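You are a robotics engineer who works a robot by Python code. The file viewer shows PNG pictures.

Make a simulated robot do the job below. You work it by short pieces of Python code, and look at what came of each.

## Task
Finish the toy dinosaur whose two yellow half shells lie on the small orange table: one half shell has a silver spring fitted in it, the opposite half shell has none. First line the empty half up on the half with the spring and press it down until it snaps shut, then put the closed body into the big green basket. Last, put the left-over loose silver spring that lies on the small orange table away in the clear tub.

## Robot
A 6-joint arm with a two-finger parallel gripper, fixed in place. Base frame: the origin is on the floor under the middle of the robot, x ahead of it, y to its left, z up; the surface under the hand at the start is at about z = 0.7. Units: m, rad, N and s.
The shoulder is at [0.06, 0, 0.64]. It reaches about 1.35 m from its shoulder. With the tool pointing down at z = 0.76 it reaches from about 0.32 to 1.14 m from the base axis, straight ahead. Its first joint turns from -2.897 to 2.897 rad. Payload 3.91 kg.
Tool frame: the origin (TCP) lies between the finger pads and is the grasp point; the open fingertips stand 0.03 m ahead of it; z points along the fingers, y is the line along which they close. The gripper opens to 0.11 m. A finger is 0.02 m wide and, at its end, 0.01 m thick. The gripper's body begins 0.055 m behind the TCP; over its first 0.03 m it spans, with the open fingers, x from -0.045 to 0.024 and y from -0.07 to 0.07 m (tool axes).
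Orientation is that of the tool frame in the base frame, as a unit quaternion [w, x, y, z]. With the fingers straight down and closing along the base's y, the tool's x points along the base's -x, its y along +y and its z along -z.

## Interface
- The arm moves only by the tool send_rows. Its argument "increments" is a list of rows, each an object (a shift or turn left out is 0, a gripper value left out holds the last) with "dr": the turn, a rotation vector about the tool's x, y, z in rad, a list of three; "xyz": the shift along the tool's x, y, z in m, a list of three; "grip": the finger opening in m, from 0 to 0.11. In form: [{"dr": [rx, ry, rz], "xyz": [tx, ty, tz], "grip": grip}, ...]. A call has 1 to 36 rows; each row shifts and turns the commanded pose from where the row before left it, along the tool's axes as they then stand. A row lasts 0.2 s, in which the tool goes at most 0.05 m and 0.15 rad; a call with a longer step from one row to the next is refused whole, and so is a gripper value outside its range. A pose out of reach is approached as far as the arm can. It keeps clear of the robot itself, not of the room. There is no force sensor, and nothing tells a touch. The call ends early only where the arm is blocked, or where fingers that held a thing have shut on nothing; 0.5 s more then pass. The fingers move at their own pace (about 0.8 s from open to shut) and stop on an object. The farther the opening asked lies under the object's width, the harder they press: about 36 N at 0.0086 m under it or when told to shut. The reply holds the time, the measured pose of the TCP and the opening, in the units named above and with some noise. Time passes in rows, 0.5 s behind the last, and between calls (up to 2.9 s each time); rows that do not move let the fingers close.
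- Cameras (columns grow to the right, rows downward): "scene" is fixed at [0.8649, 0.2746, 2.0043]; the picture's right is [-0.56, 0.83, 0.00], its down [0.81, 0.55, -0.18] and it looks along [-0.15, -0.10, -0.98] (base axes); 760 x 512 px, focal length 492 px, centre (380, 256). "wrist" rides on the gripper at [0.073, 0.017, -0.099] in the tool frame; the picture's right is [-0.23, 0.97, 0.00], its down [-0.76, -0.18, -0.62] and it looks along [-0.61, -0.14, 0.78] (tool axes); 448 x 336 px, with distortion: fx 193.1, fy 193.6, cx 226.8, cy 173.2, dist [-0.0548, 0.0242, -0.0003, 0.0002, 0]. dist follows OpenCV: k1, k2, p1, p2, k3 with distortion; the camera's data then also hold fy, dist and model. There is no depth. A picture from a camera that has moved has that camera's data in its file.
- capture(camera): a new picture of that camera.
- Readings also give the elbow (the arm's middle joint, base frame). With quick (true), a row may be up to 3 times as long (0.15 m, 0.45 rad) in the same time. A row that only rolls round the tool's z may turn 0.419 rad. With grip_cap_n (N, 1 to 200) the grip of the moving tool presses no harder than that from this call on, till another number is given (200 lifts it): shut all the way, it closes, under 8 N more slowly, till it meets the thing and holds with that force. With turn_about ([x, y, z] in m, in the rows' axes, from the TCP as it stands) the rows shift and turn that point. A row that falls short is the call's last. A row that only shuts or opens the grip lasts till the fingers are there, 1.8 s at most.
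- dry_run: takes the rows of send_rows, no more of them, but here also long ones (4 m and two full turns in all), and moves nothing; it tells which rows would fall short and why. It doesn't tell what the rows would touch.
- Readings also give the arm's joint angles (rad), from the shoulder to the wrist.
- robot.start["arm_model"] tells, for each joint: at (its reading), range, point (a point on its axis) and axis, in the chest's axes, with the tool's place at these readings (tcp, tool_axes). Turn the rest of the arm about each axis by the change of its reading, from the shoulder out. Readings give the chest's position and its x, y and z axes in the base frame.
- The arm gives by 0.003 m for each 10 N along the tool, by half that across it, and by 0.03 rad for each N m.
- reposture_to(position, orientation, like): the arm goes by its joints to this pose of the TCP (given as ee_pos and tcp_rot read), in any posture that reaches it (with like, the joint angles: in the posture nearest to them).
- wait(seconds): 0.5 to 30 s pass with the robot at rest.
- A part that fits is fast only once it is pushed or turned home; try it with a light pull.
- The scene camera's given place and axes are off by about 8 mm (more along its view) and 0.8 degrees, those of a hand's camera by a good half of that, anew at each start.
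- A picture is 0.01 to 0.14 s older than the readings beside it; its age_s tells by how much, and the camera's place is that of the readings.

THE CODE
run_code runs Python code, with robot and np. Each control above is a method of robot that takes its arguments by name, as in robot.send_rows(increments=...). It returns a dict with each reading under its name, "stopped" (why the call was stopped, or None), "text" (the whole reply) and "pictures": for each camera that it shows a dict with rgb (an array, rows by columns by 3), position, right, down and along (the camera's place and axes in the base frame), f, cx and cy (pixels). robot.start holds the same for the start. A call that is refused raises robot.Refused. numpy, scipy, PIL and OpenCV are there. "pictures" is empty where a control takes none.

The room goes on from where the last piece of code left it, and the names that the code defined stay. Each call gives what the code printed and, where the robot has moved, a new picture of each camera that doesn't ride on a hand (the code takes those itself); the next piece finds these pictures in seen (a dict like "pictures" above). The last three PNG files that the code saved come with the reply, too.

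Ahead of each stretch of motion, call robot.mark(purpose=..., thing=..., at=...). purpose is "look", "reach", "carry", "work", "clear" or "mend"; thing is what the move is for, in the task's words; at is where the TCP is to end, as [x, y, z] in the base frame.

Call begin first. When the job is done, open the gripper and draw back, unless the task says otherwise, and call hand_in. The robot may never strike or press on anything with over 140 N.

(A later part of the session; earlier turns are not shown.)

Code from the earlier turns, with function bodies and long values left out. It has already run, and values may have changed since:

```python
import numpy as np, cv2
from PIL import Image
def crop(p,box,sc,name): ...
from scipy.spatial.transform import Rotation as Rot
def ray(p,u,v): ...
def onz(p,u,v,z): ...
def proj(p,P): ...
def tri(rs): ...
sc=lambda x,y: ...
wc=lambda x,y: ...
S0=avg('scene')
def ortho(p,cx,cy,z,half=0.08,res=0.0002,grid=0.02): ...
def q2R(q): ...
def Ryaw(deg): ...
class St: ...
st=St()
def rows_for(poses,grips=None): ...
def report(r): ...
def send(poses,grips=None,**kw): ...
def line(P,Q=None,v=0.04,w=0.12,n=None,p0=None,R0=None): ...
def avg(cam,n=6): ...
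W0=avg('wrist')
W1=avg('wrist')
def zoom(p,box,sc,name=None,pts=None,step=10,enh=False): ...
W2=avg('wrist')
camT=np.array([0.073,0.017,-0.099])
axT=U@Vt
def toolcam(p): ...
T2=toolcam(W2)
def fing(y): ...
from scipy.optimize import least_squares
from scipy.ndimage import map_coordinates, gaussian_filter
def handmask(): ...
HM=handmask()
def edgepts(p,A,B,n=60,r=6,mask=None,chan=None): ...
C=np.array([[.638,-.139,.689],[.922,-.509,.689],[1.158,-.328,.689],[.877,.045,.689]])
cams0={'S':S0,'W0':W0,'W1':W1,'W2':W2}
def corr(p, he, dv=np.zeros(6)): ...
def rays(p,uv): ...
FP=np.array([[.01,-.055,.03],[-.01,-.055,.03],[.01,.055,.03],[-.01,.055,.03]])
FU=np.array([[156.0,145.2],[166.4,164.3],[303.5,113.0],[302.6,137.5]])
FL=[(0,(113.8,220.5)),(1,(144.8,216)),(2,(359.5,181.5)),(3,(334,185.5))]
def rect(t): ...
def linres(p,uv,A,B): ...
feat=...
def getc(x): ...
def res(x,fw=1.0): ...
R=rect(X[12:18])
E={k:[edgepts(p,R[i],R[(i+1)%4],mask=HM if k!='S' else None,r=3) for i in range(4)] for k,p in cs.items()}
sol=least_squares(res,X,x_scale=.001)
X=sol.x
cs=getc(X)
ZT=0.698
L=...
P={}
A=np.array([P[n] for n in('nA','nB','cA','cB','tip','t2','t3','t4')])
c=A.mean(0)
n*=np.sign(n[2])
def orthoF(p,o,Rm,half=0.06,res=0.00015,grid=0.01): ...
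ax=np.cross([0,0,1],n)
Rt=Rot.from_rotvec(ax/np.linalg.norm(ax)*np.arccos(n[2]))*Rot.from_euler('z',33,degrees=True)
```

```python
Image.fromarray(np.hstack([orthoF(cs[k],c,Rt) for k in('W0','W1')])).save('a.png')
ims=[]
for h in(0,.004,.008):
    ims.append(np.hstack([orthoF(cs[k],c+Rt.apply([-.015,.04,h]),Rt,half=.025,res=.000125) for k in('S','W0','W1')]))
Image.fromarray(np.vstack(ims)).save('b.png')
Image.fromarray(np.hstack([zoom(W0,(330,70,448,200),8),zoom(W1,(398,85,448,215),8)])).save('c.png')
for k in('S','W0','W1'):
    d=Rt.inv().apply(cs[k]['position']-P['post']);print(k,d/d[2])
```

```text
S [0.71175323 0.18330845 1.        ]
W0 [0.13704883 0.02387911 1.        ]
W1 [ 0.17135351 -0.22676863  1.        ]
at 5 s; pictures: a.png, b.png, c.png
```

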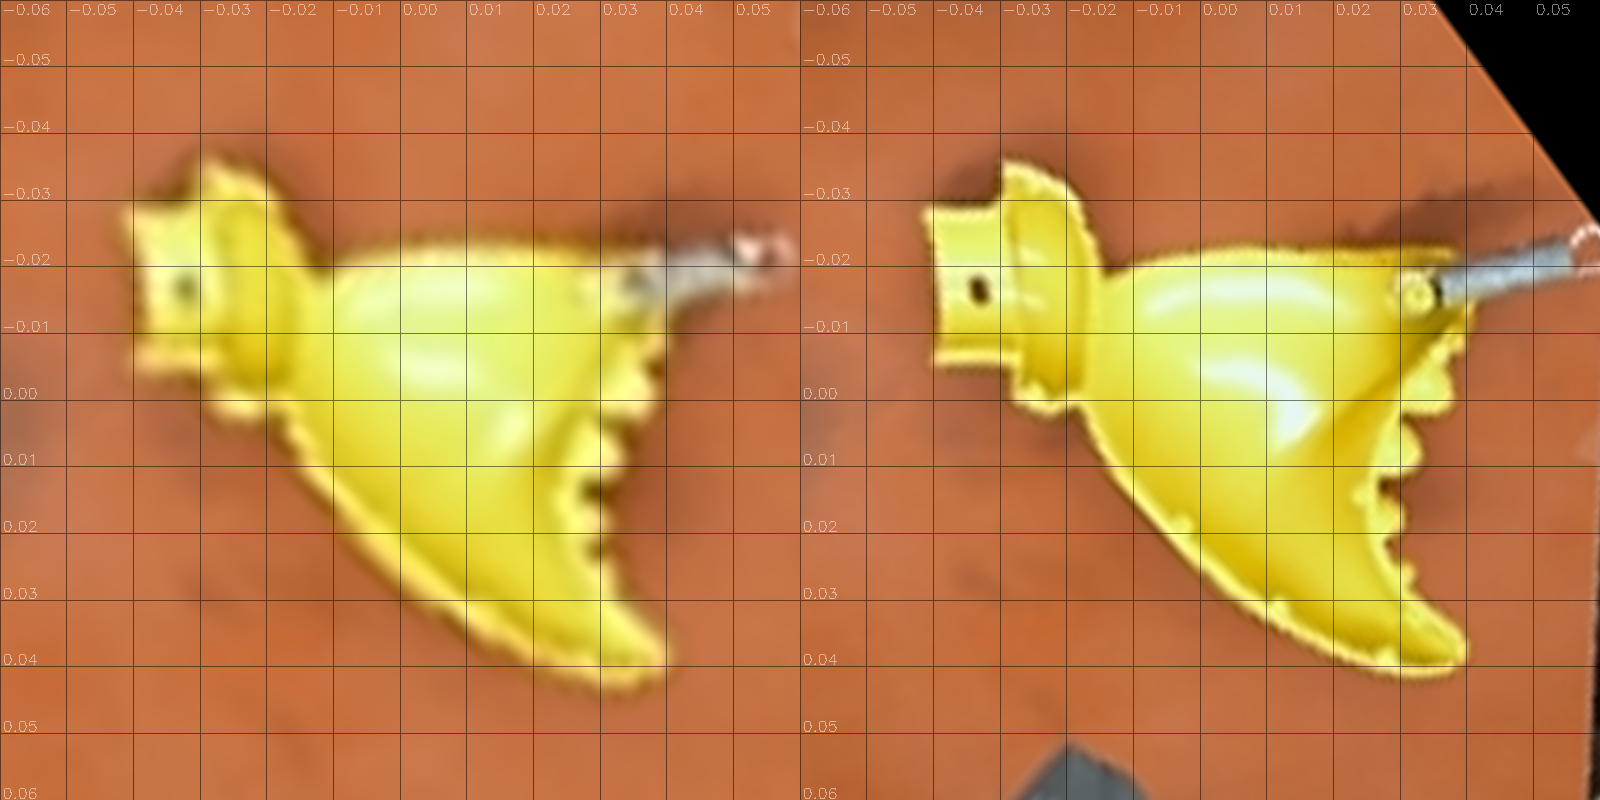

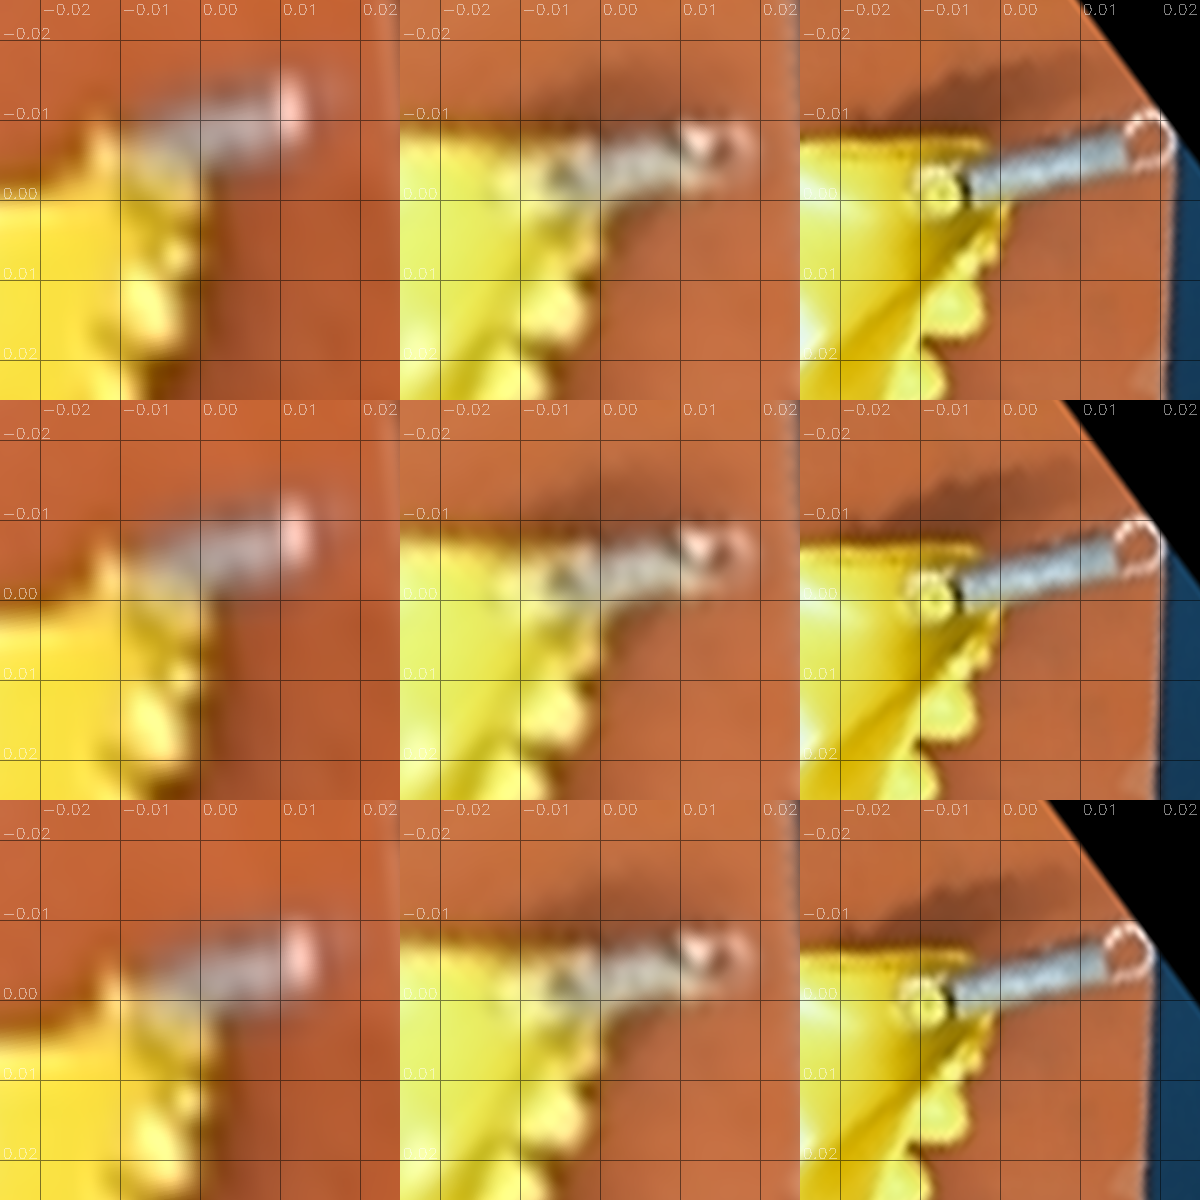

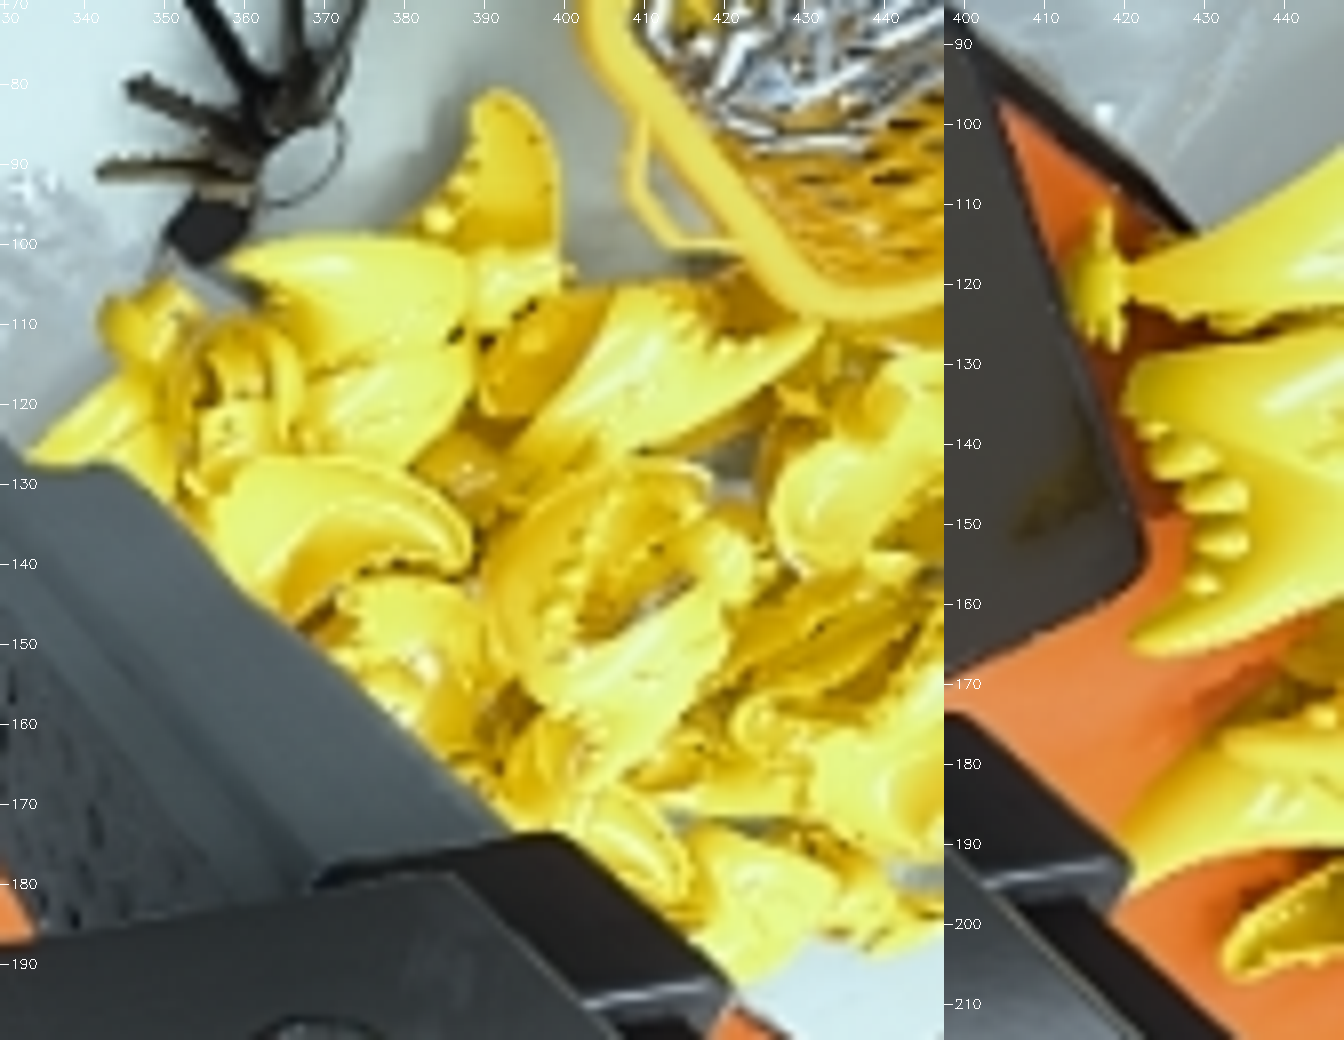

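```python
robot.mark(purpose='reach',thing='empty half shell',at=[0.9485,-0.252,0.729])
ps=line([0.9495,-0.253,0.748],Ryaw(-8.5),n=4)
r=send(ps,grips=[.106,.102,.098,.098])
W3=avg('wrist'); crop(W3,(0,0,448,336),3,'a.png')
HE=X[:6].copy()
def tcpcam(p):
    A=np.array([p['right'],p['down'],p['along']]).T
    Rm=Rot.from_matrix(A@axT); return p['position']-Rm.apply(camT),Rm
print(tcpcam(W3)[0],(tcpcam(W3)[1]*st.R.inv()).as_rotvec())
C3=corr(W3,HE)
Image.fromarray(np.hstack([ortho(k,.945,-.25,ZT,half=.06,res=.00015,grid=.01) for k in (cs['W2'],C3)])).save('b.png')
zoom(W3,(150,70,310,170),9,'c.png')
```

```text
t 5.8 pos [0.9498, -0.2536, 0.7492] err mm [ 0.3 -0.6  1.2] rot err [ 0.004  -0.0003  0.0083] open 0.0981 stopped None
[ 0.94971583 -0.25136597  0.75036205] [0.00299508 0.0008104  0.00775141]
at 6 s; pictures: scene, a.png, b.png, c.png
```

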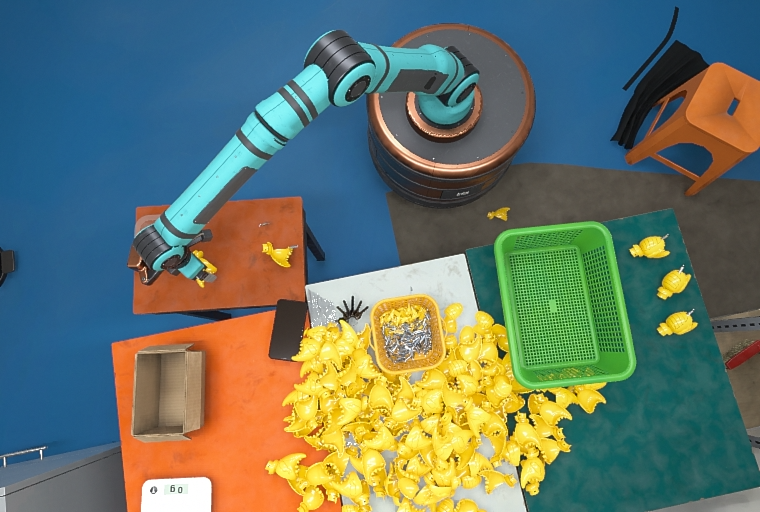

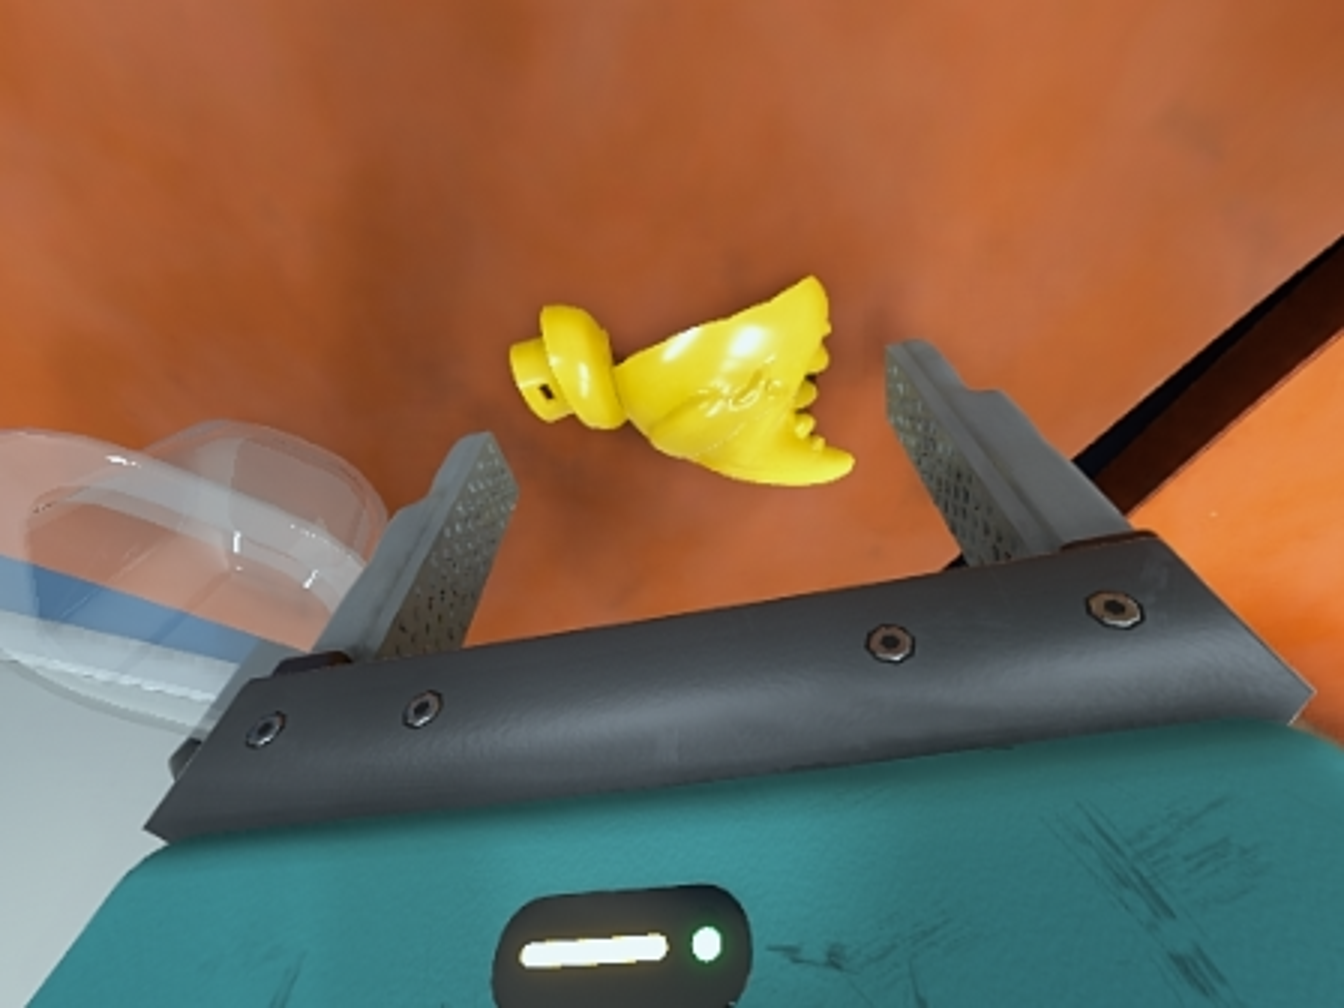

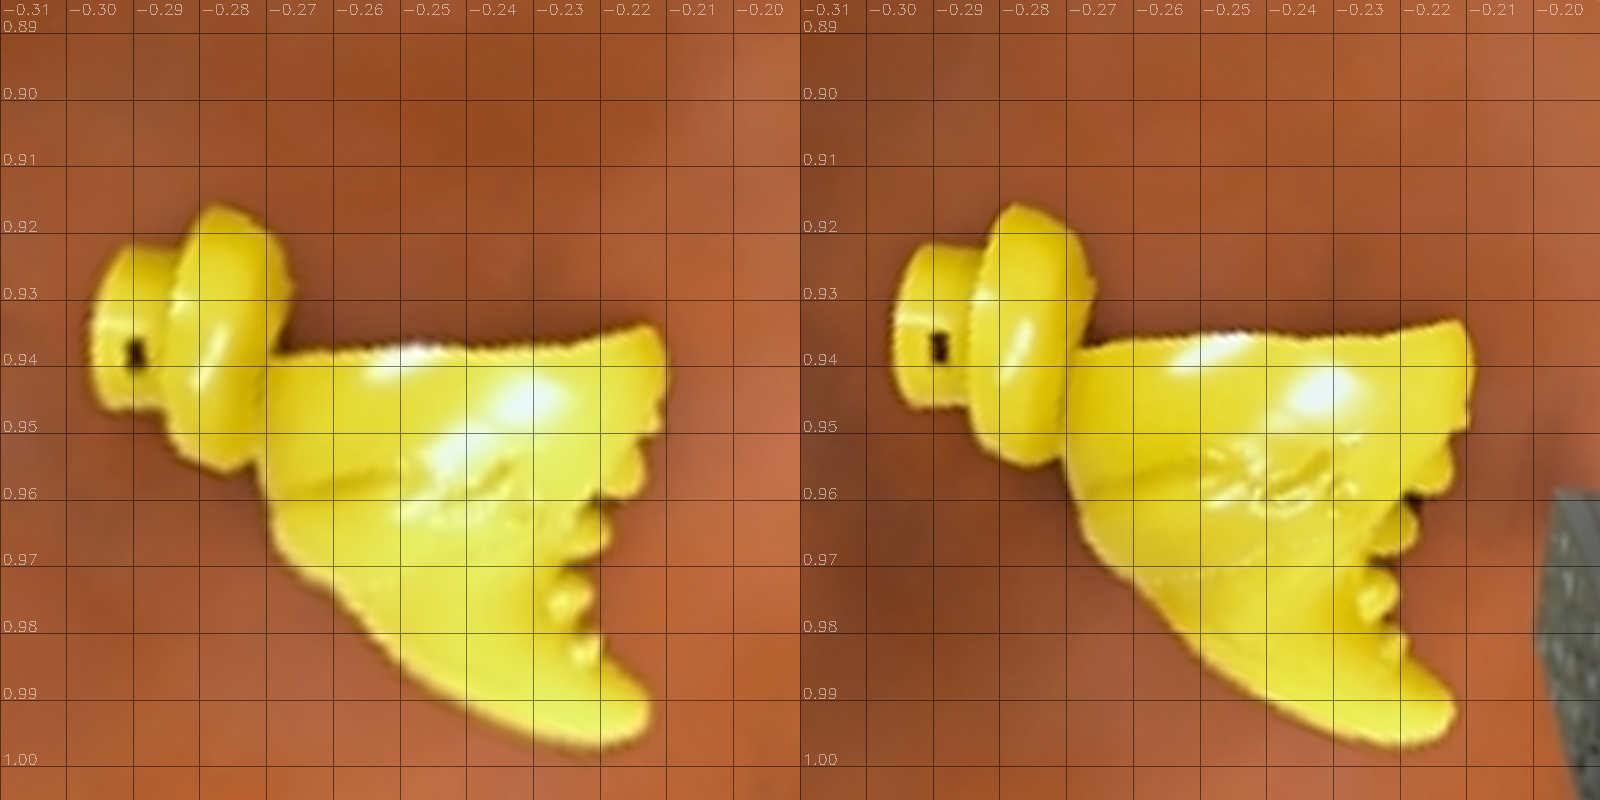

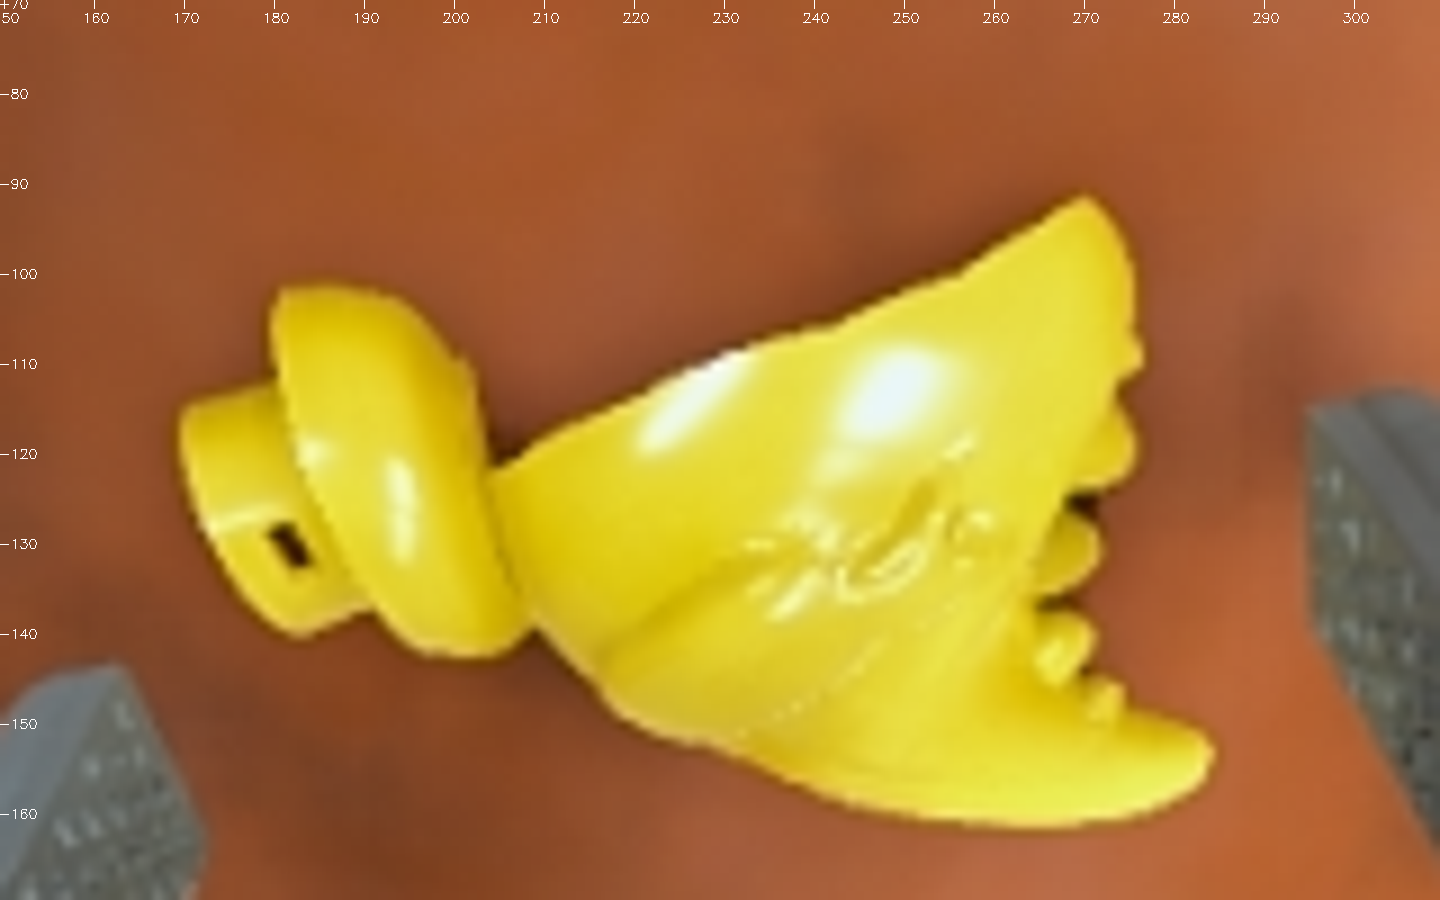

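```python
W3b=avg('wrist');print(W3b['age_s'],tcpcam(W3b)[0],np.abs(W3b['rgb']-W3['rgb']).mean())
C3=corr(W3b,HE)
im=ortho(C3,.945,-.25,ZT+.003,half=.06,res=.00015,grid=.01)
G=np.array([.9478,-.2515,0]);Rg=Ryaw(-8)
for sy in(-1,1):
    pts=[G+Rg.apply([x,sy*y,0]) for x,y in((-.01,.040),(.01,.040),(.01,.05),(-.01,.05))]
    cv2.polylines(im,[np.array([[(p[1]+.31)/.00015,(p[0]-.885)/.00015] for p in pts]).astype(np.int32)],True,(0,0,255),1)
Image.fromarray(im).save('a.png')
print(proj(corr(T2,HE),FP*[1,.049/.055,1]))
```

```text
0.05 [ 0.94971583 -0.25136597  0.75036205] 2.812166359599395
[[163.00268649 142.66708954]
 [173.24444889 163.4791621 ]
 [294.49651049 114.46736033]
 [294.97792708 139.51560088]]
at 6 s; pictures: a.png
```

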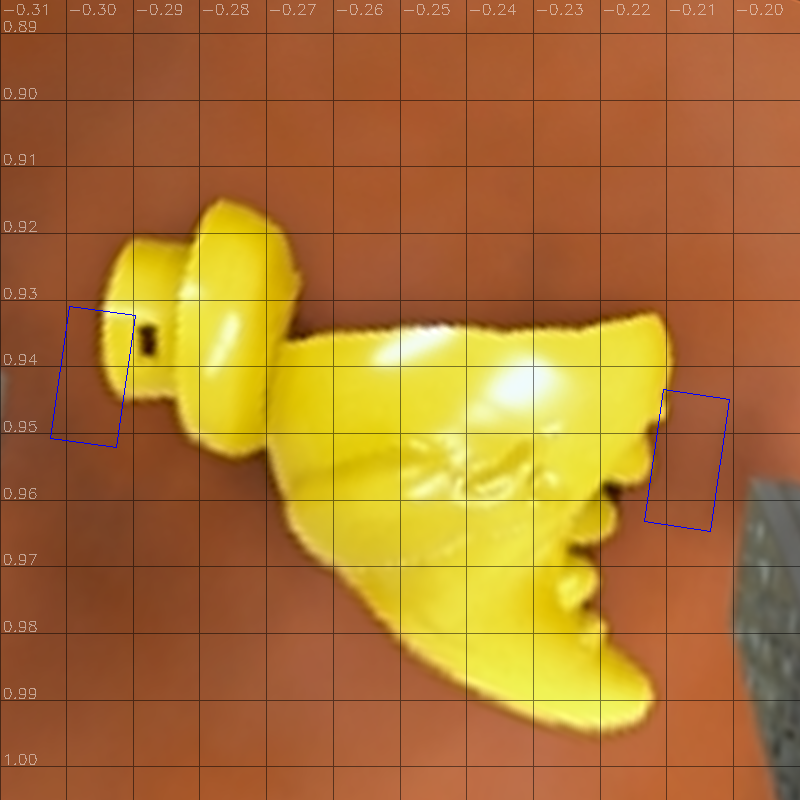

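```python
ps=line([0.9472,-0.2528,0.7285],n=4)
ps+= [ps[-1]]*3
r=send(ps,grips=[None,None,None,None,.086,.078,.068])
W4=avg('wrist'); print(tcpcam(W4)[0],(tcpcam(W4)[1]*st.R.inv()).as_rotvec())
C4=corr(W4,HE)
Image.fromarray(np.hstack([ortho(k,.945,-.25,ZT,half=.06,res=.00015,grid=.01) for k in (C3,C4)])).save('b.png')
zoom(W4,(150,80,310,190),9,'c.png')
```

```text
t 8.2 pos [0.9488, -0.2507, 0.7313] err mm [1.6 2.1 2.8] rot err [0.0023 0.0038 0.0002] open 0.079 stopped None
[ 0.94970277 -0.25185288  0.73034802] [ 0.00062102  0.00482191 -0.00016006]
at 8 s; pictures: scene, b.png, c.png
```

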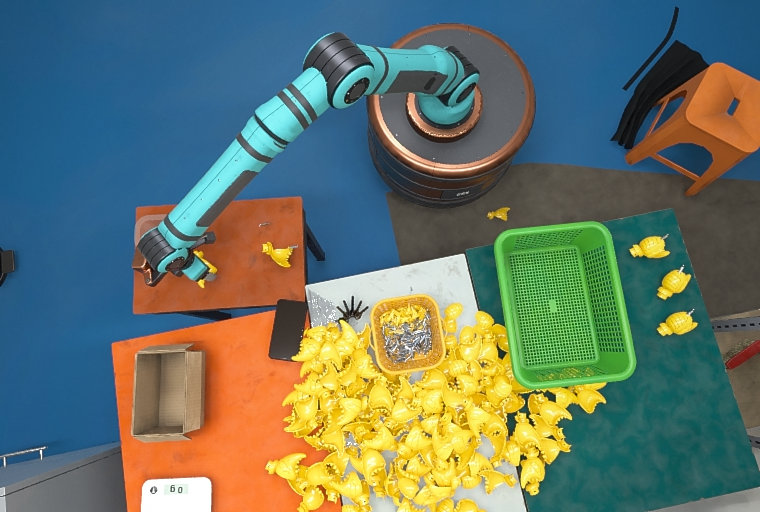

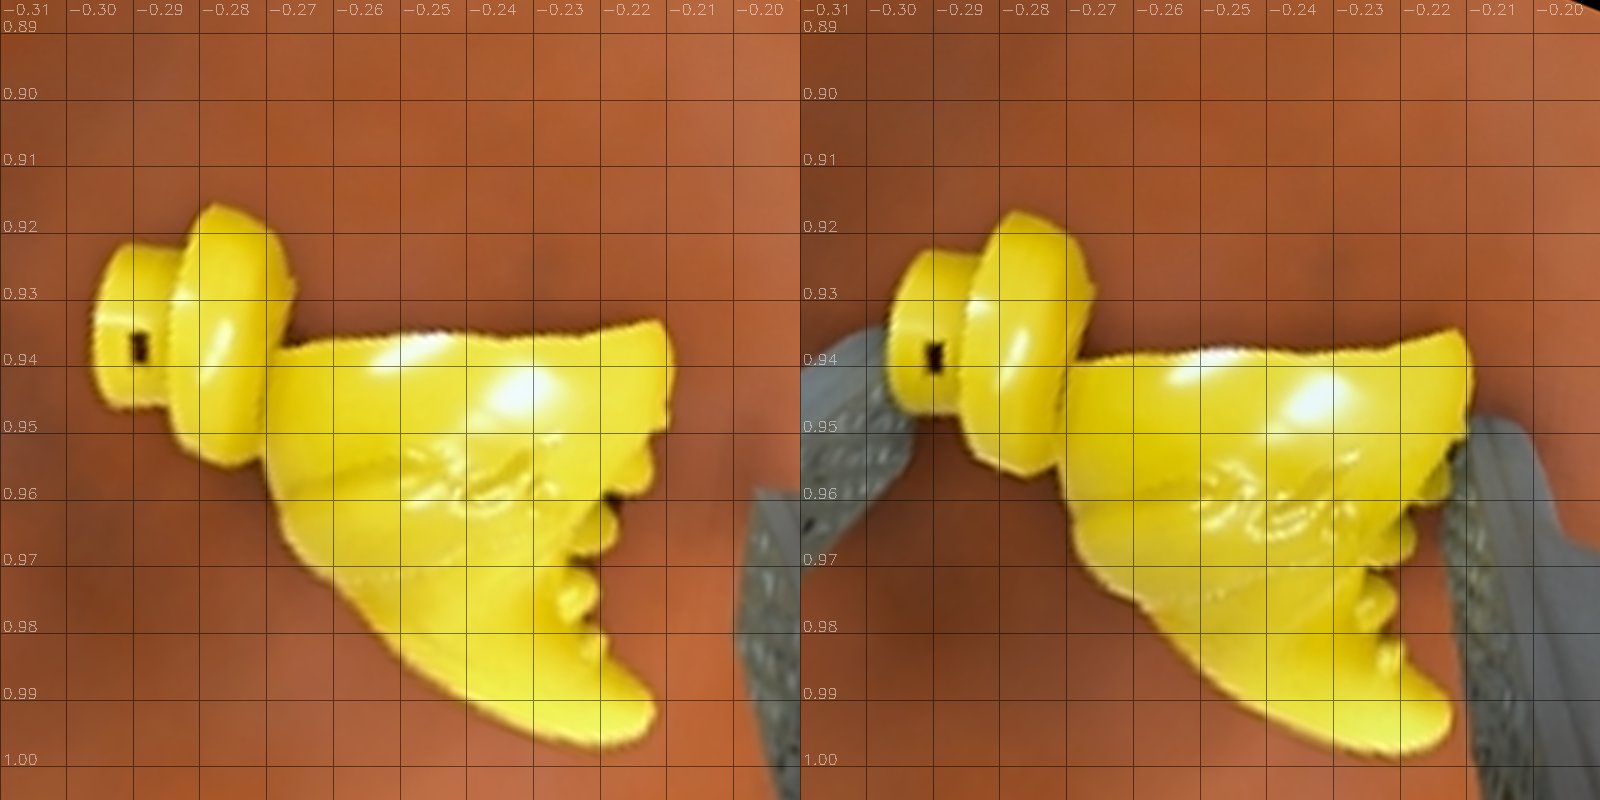

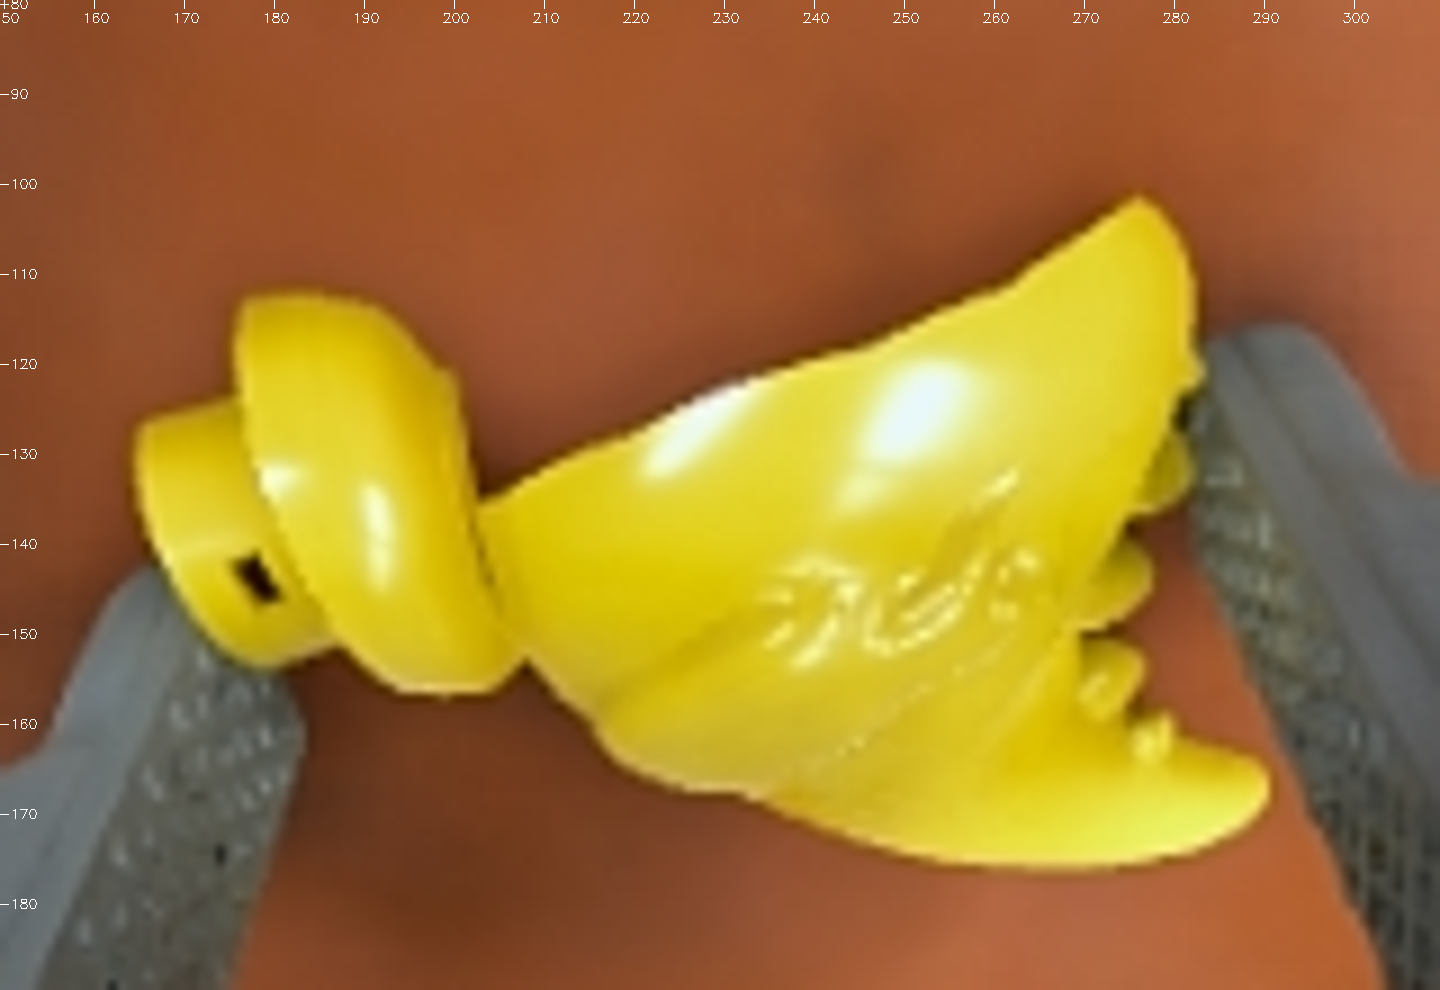

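```python
RE=Rot.from_euler('z',-3.4,degrees=True); oE=np.array([.9225,-.2905,ZT])-RE.apply([-.029,-.0415,0])
p4,R4=tcpcam(W4)
tL=RE.inv().apply(p4-oE); RL=RE.inv()*R4; print(tL)
Pf=c+Rt.apply(tL); Rf=Rt*RL; print(Pf,Rf.as_matrix())
def camat(P,Q):
    q=dict(W4);q['position']=P+Q.apply(camT);q['right'],q['down'],q['along']=Q.apply(axT);return corr(q,HE)
rv=(Rf*st.R.inv()).as_rotvec()
cand=[(np.array([.875,-.175,.815]),Rot.from_rotvec(rv*.5)*st.R),(np.array([.808,-.100,.835]),Rf),(Pf+[0,0,.03],Rf)]
PP=np.array(list(P.values())+[c+Rt.apply([.042,.03,0]),c+Rt.apply([.03,.005,0])])
zoom(W4,(0,0,448,336),3,'a.png',pts=[proj(camat(*k),PP) for k in cand],step=50)
for k in cand: print(proj(camat(*k),PP).round().T)
print(robot.dry_run(increments=rows_for(cand+[(Pf,Rf)]))['text'])
```

```text
[-0.00413714 -0.00130761  0.03234802]
[ 0.7947154 -0.1044844  0.7508014] [[-0.80754492 -0.46580261  0.36179985]
 [-0.42981453  0.88482883  0.17982605]
 [-0.40389438 -0.01028922 -0.91474776]]
[[ 254.  272.  263.  290.  413.  393.  386.  386.  455.  385.  394.  350.]
 [  -1.   29.  -25.   24.    3.  -61.  -35.  -17. -189.  -98.   21.   31.]]
[[167. 181. 176. 195. 274. 263. 260. 260. 277. 253. 264. 237.]
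 [ 45.  71.  30.  72.  89.  48.  60.  70.  15.  31.  95.  91.]]
[[168. 183. 178. 198. 283. 273. 269. 269. 290. 262. 272. 244.]
 [ 99. 124.  86. 125. 142. 102. 114. 124.  75.  89. 146. 143.]]
every row is in reach
at 8 s; pictures: scene, a.png
```

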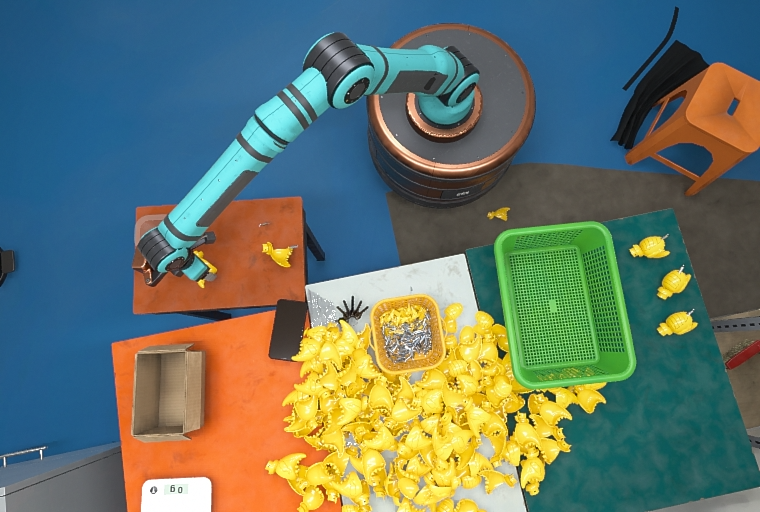

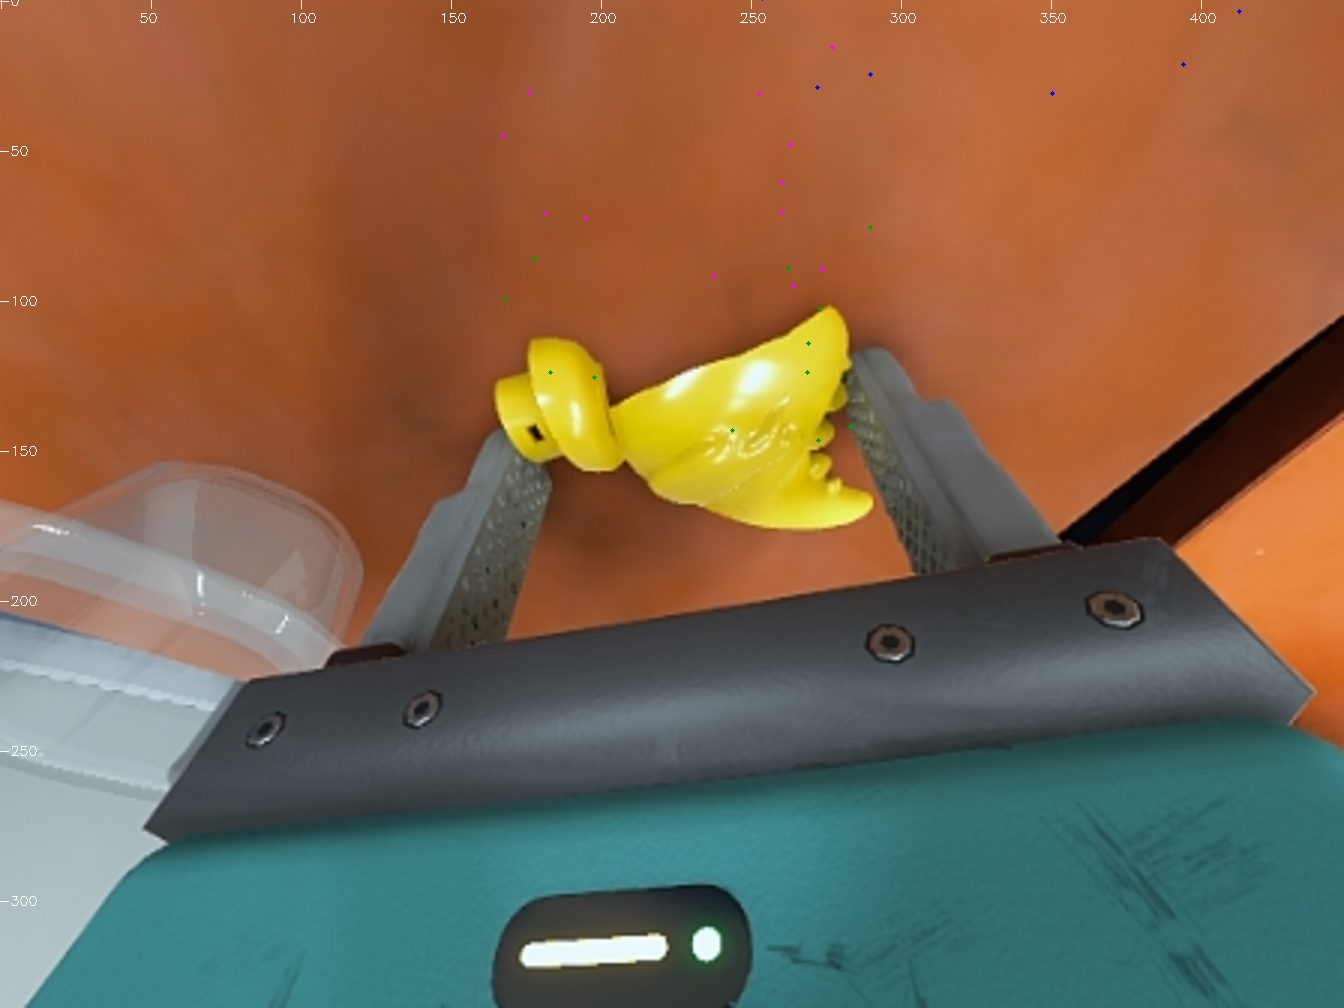

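```python
from math import comb
def bez(ctrl,Q=None,n=10,r0=0.0,r1=1.0):
    ctrl=np.array([st.p]+[np.array(k,float) for k in ctrl]);m=len(ctrl)-1
    u=np.linspace(0,1,400);B=sum(comb(m,i)*(u**i*(1-u)**(m-i))[:,None]*ctrl[i] for i in range(m+1))
    L=np.r_[0,np.cumsum(np.linalg.norm(np.diff(B,axis=0),axis=1))];L/=L[-1]
    t=np.arange(1,n+1)/n;s=.3*t+.7*(3*t*t-2*t**3)
    Q=st.R if Q is None else Q;rv=(Q*st.R.inv()).as_rotvec()
    return [(np.array([np.interp(a,L,B[:,k]) for k in range(3)]),Rot.from_rotvec(rv*np.clip((a-r0)/(r1-r0),0,1))*st.R) for a in s]
robot.mark(purpose='carry',thing='empty half shell',at=Pf.round(3).tolist())
r=send(bez([[.945,-.25,.81],[.87,-.17,.835],[.807,-.101,.83]],Rf,n=10,r0=.08))
W5=avg('wrist'); print(tcpcam(W5)[0],(tcpcam(W5)[1]*st.R.inv()).as_rotvec())
C5=corr(W5,HE)
zoom(W5,(140,0,320,190),6,'a.png')
Image.fromarray(np.hstack([orthoF(k,c,Rt) for k in(cs['W1'],C5)])).save('b.png')
zoom(W5,(155,0,295,110),10,'c.png')
```

```text
t 10.8 pos [0.807, -0.1019, 0.829] err mm [ 0.  -0.9 -1. ] rot err [ 0.0012 -0.0004 -0.0016] open 0.0787 stopped None
[ 0.80687506 -0.1017885   0.82927606] [ 0.00155874 -0.00022917  0.00077407]
at 11 s; pictures: scene, a.png, b.png, c.png
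```

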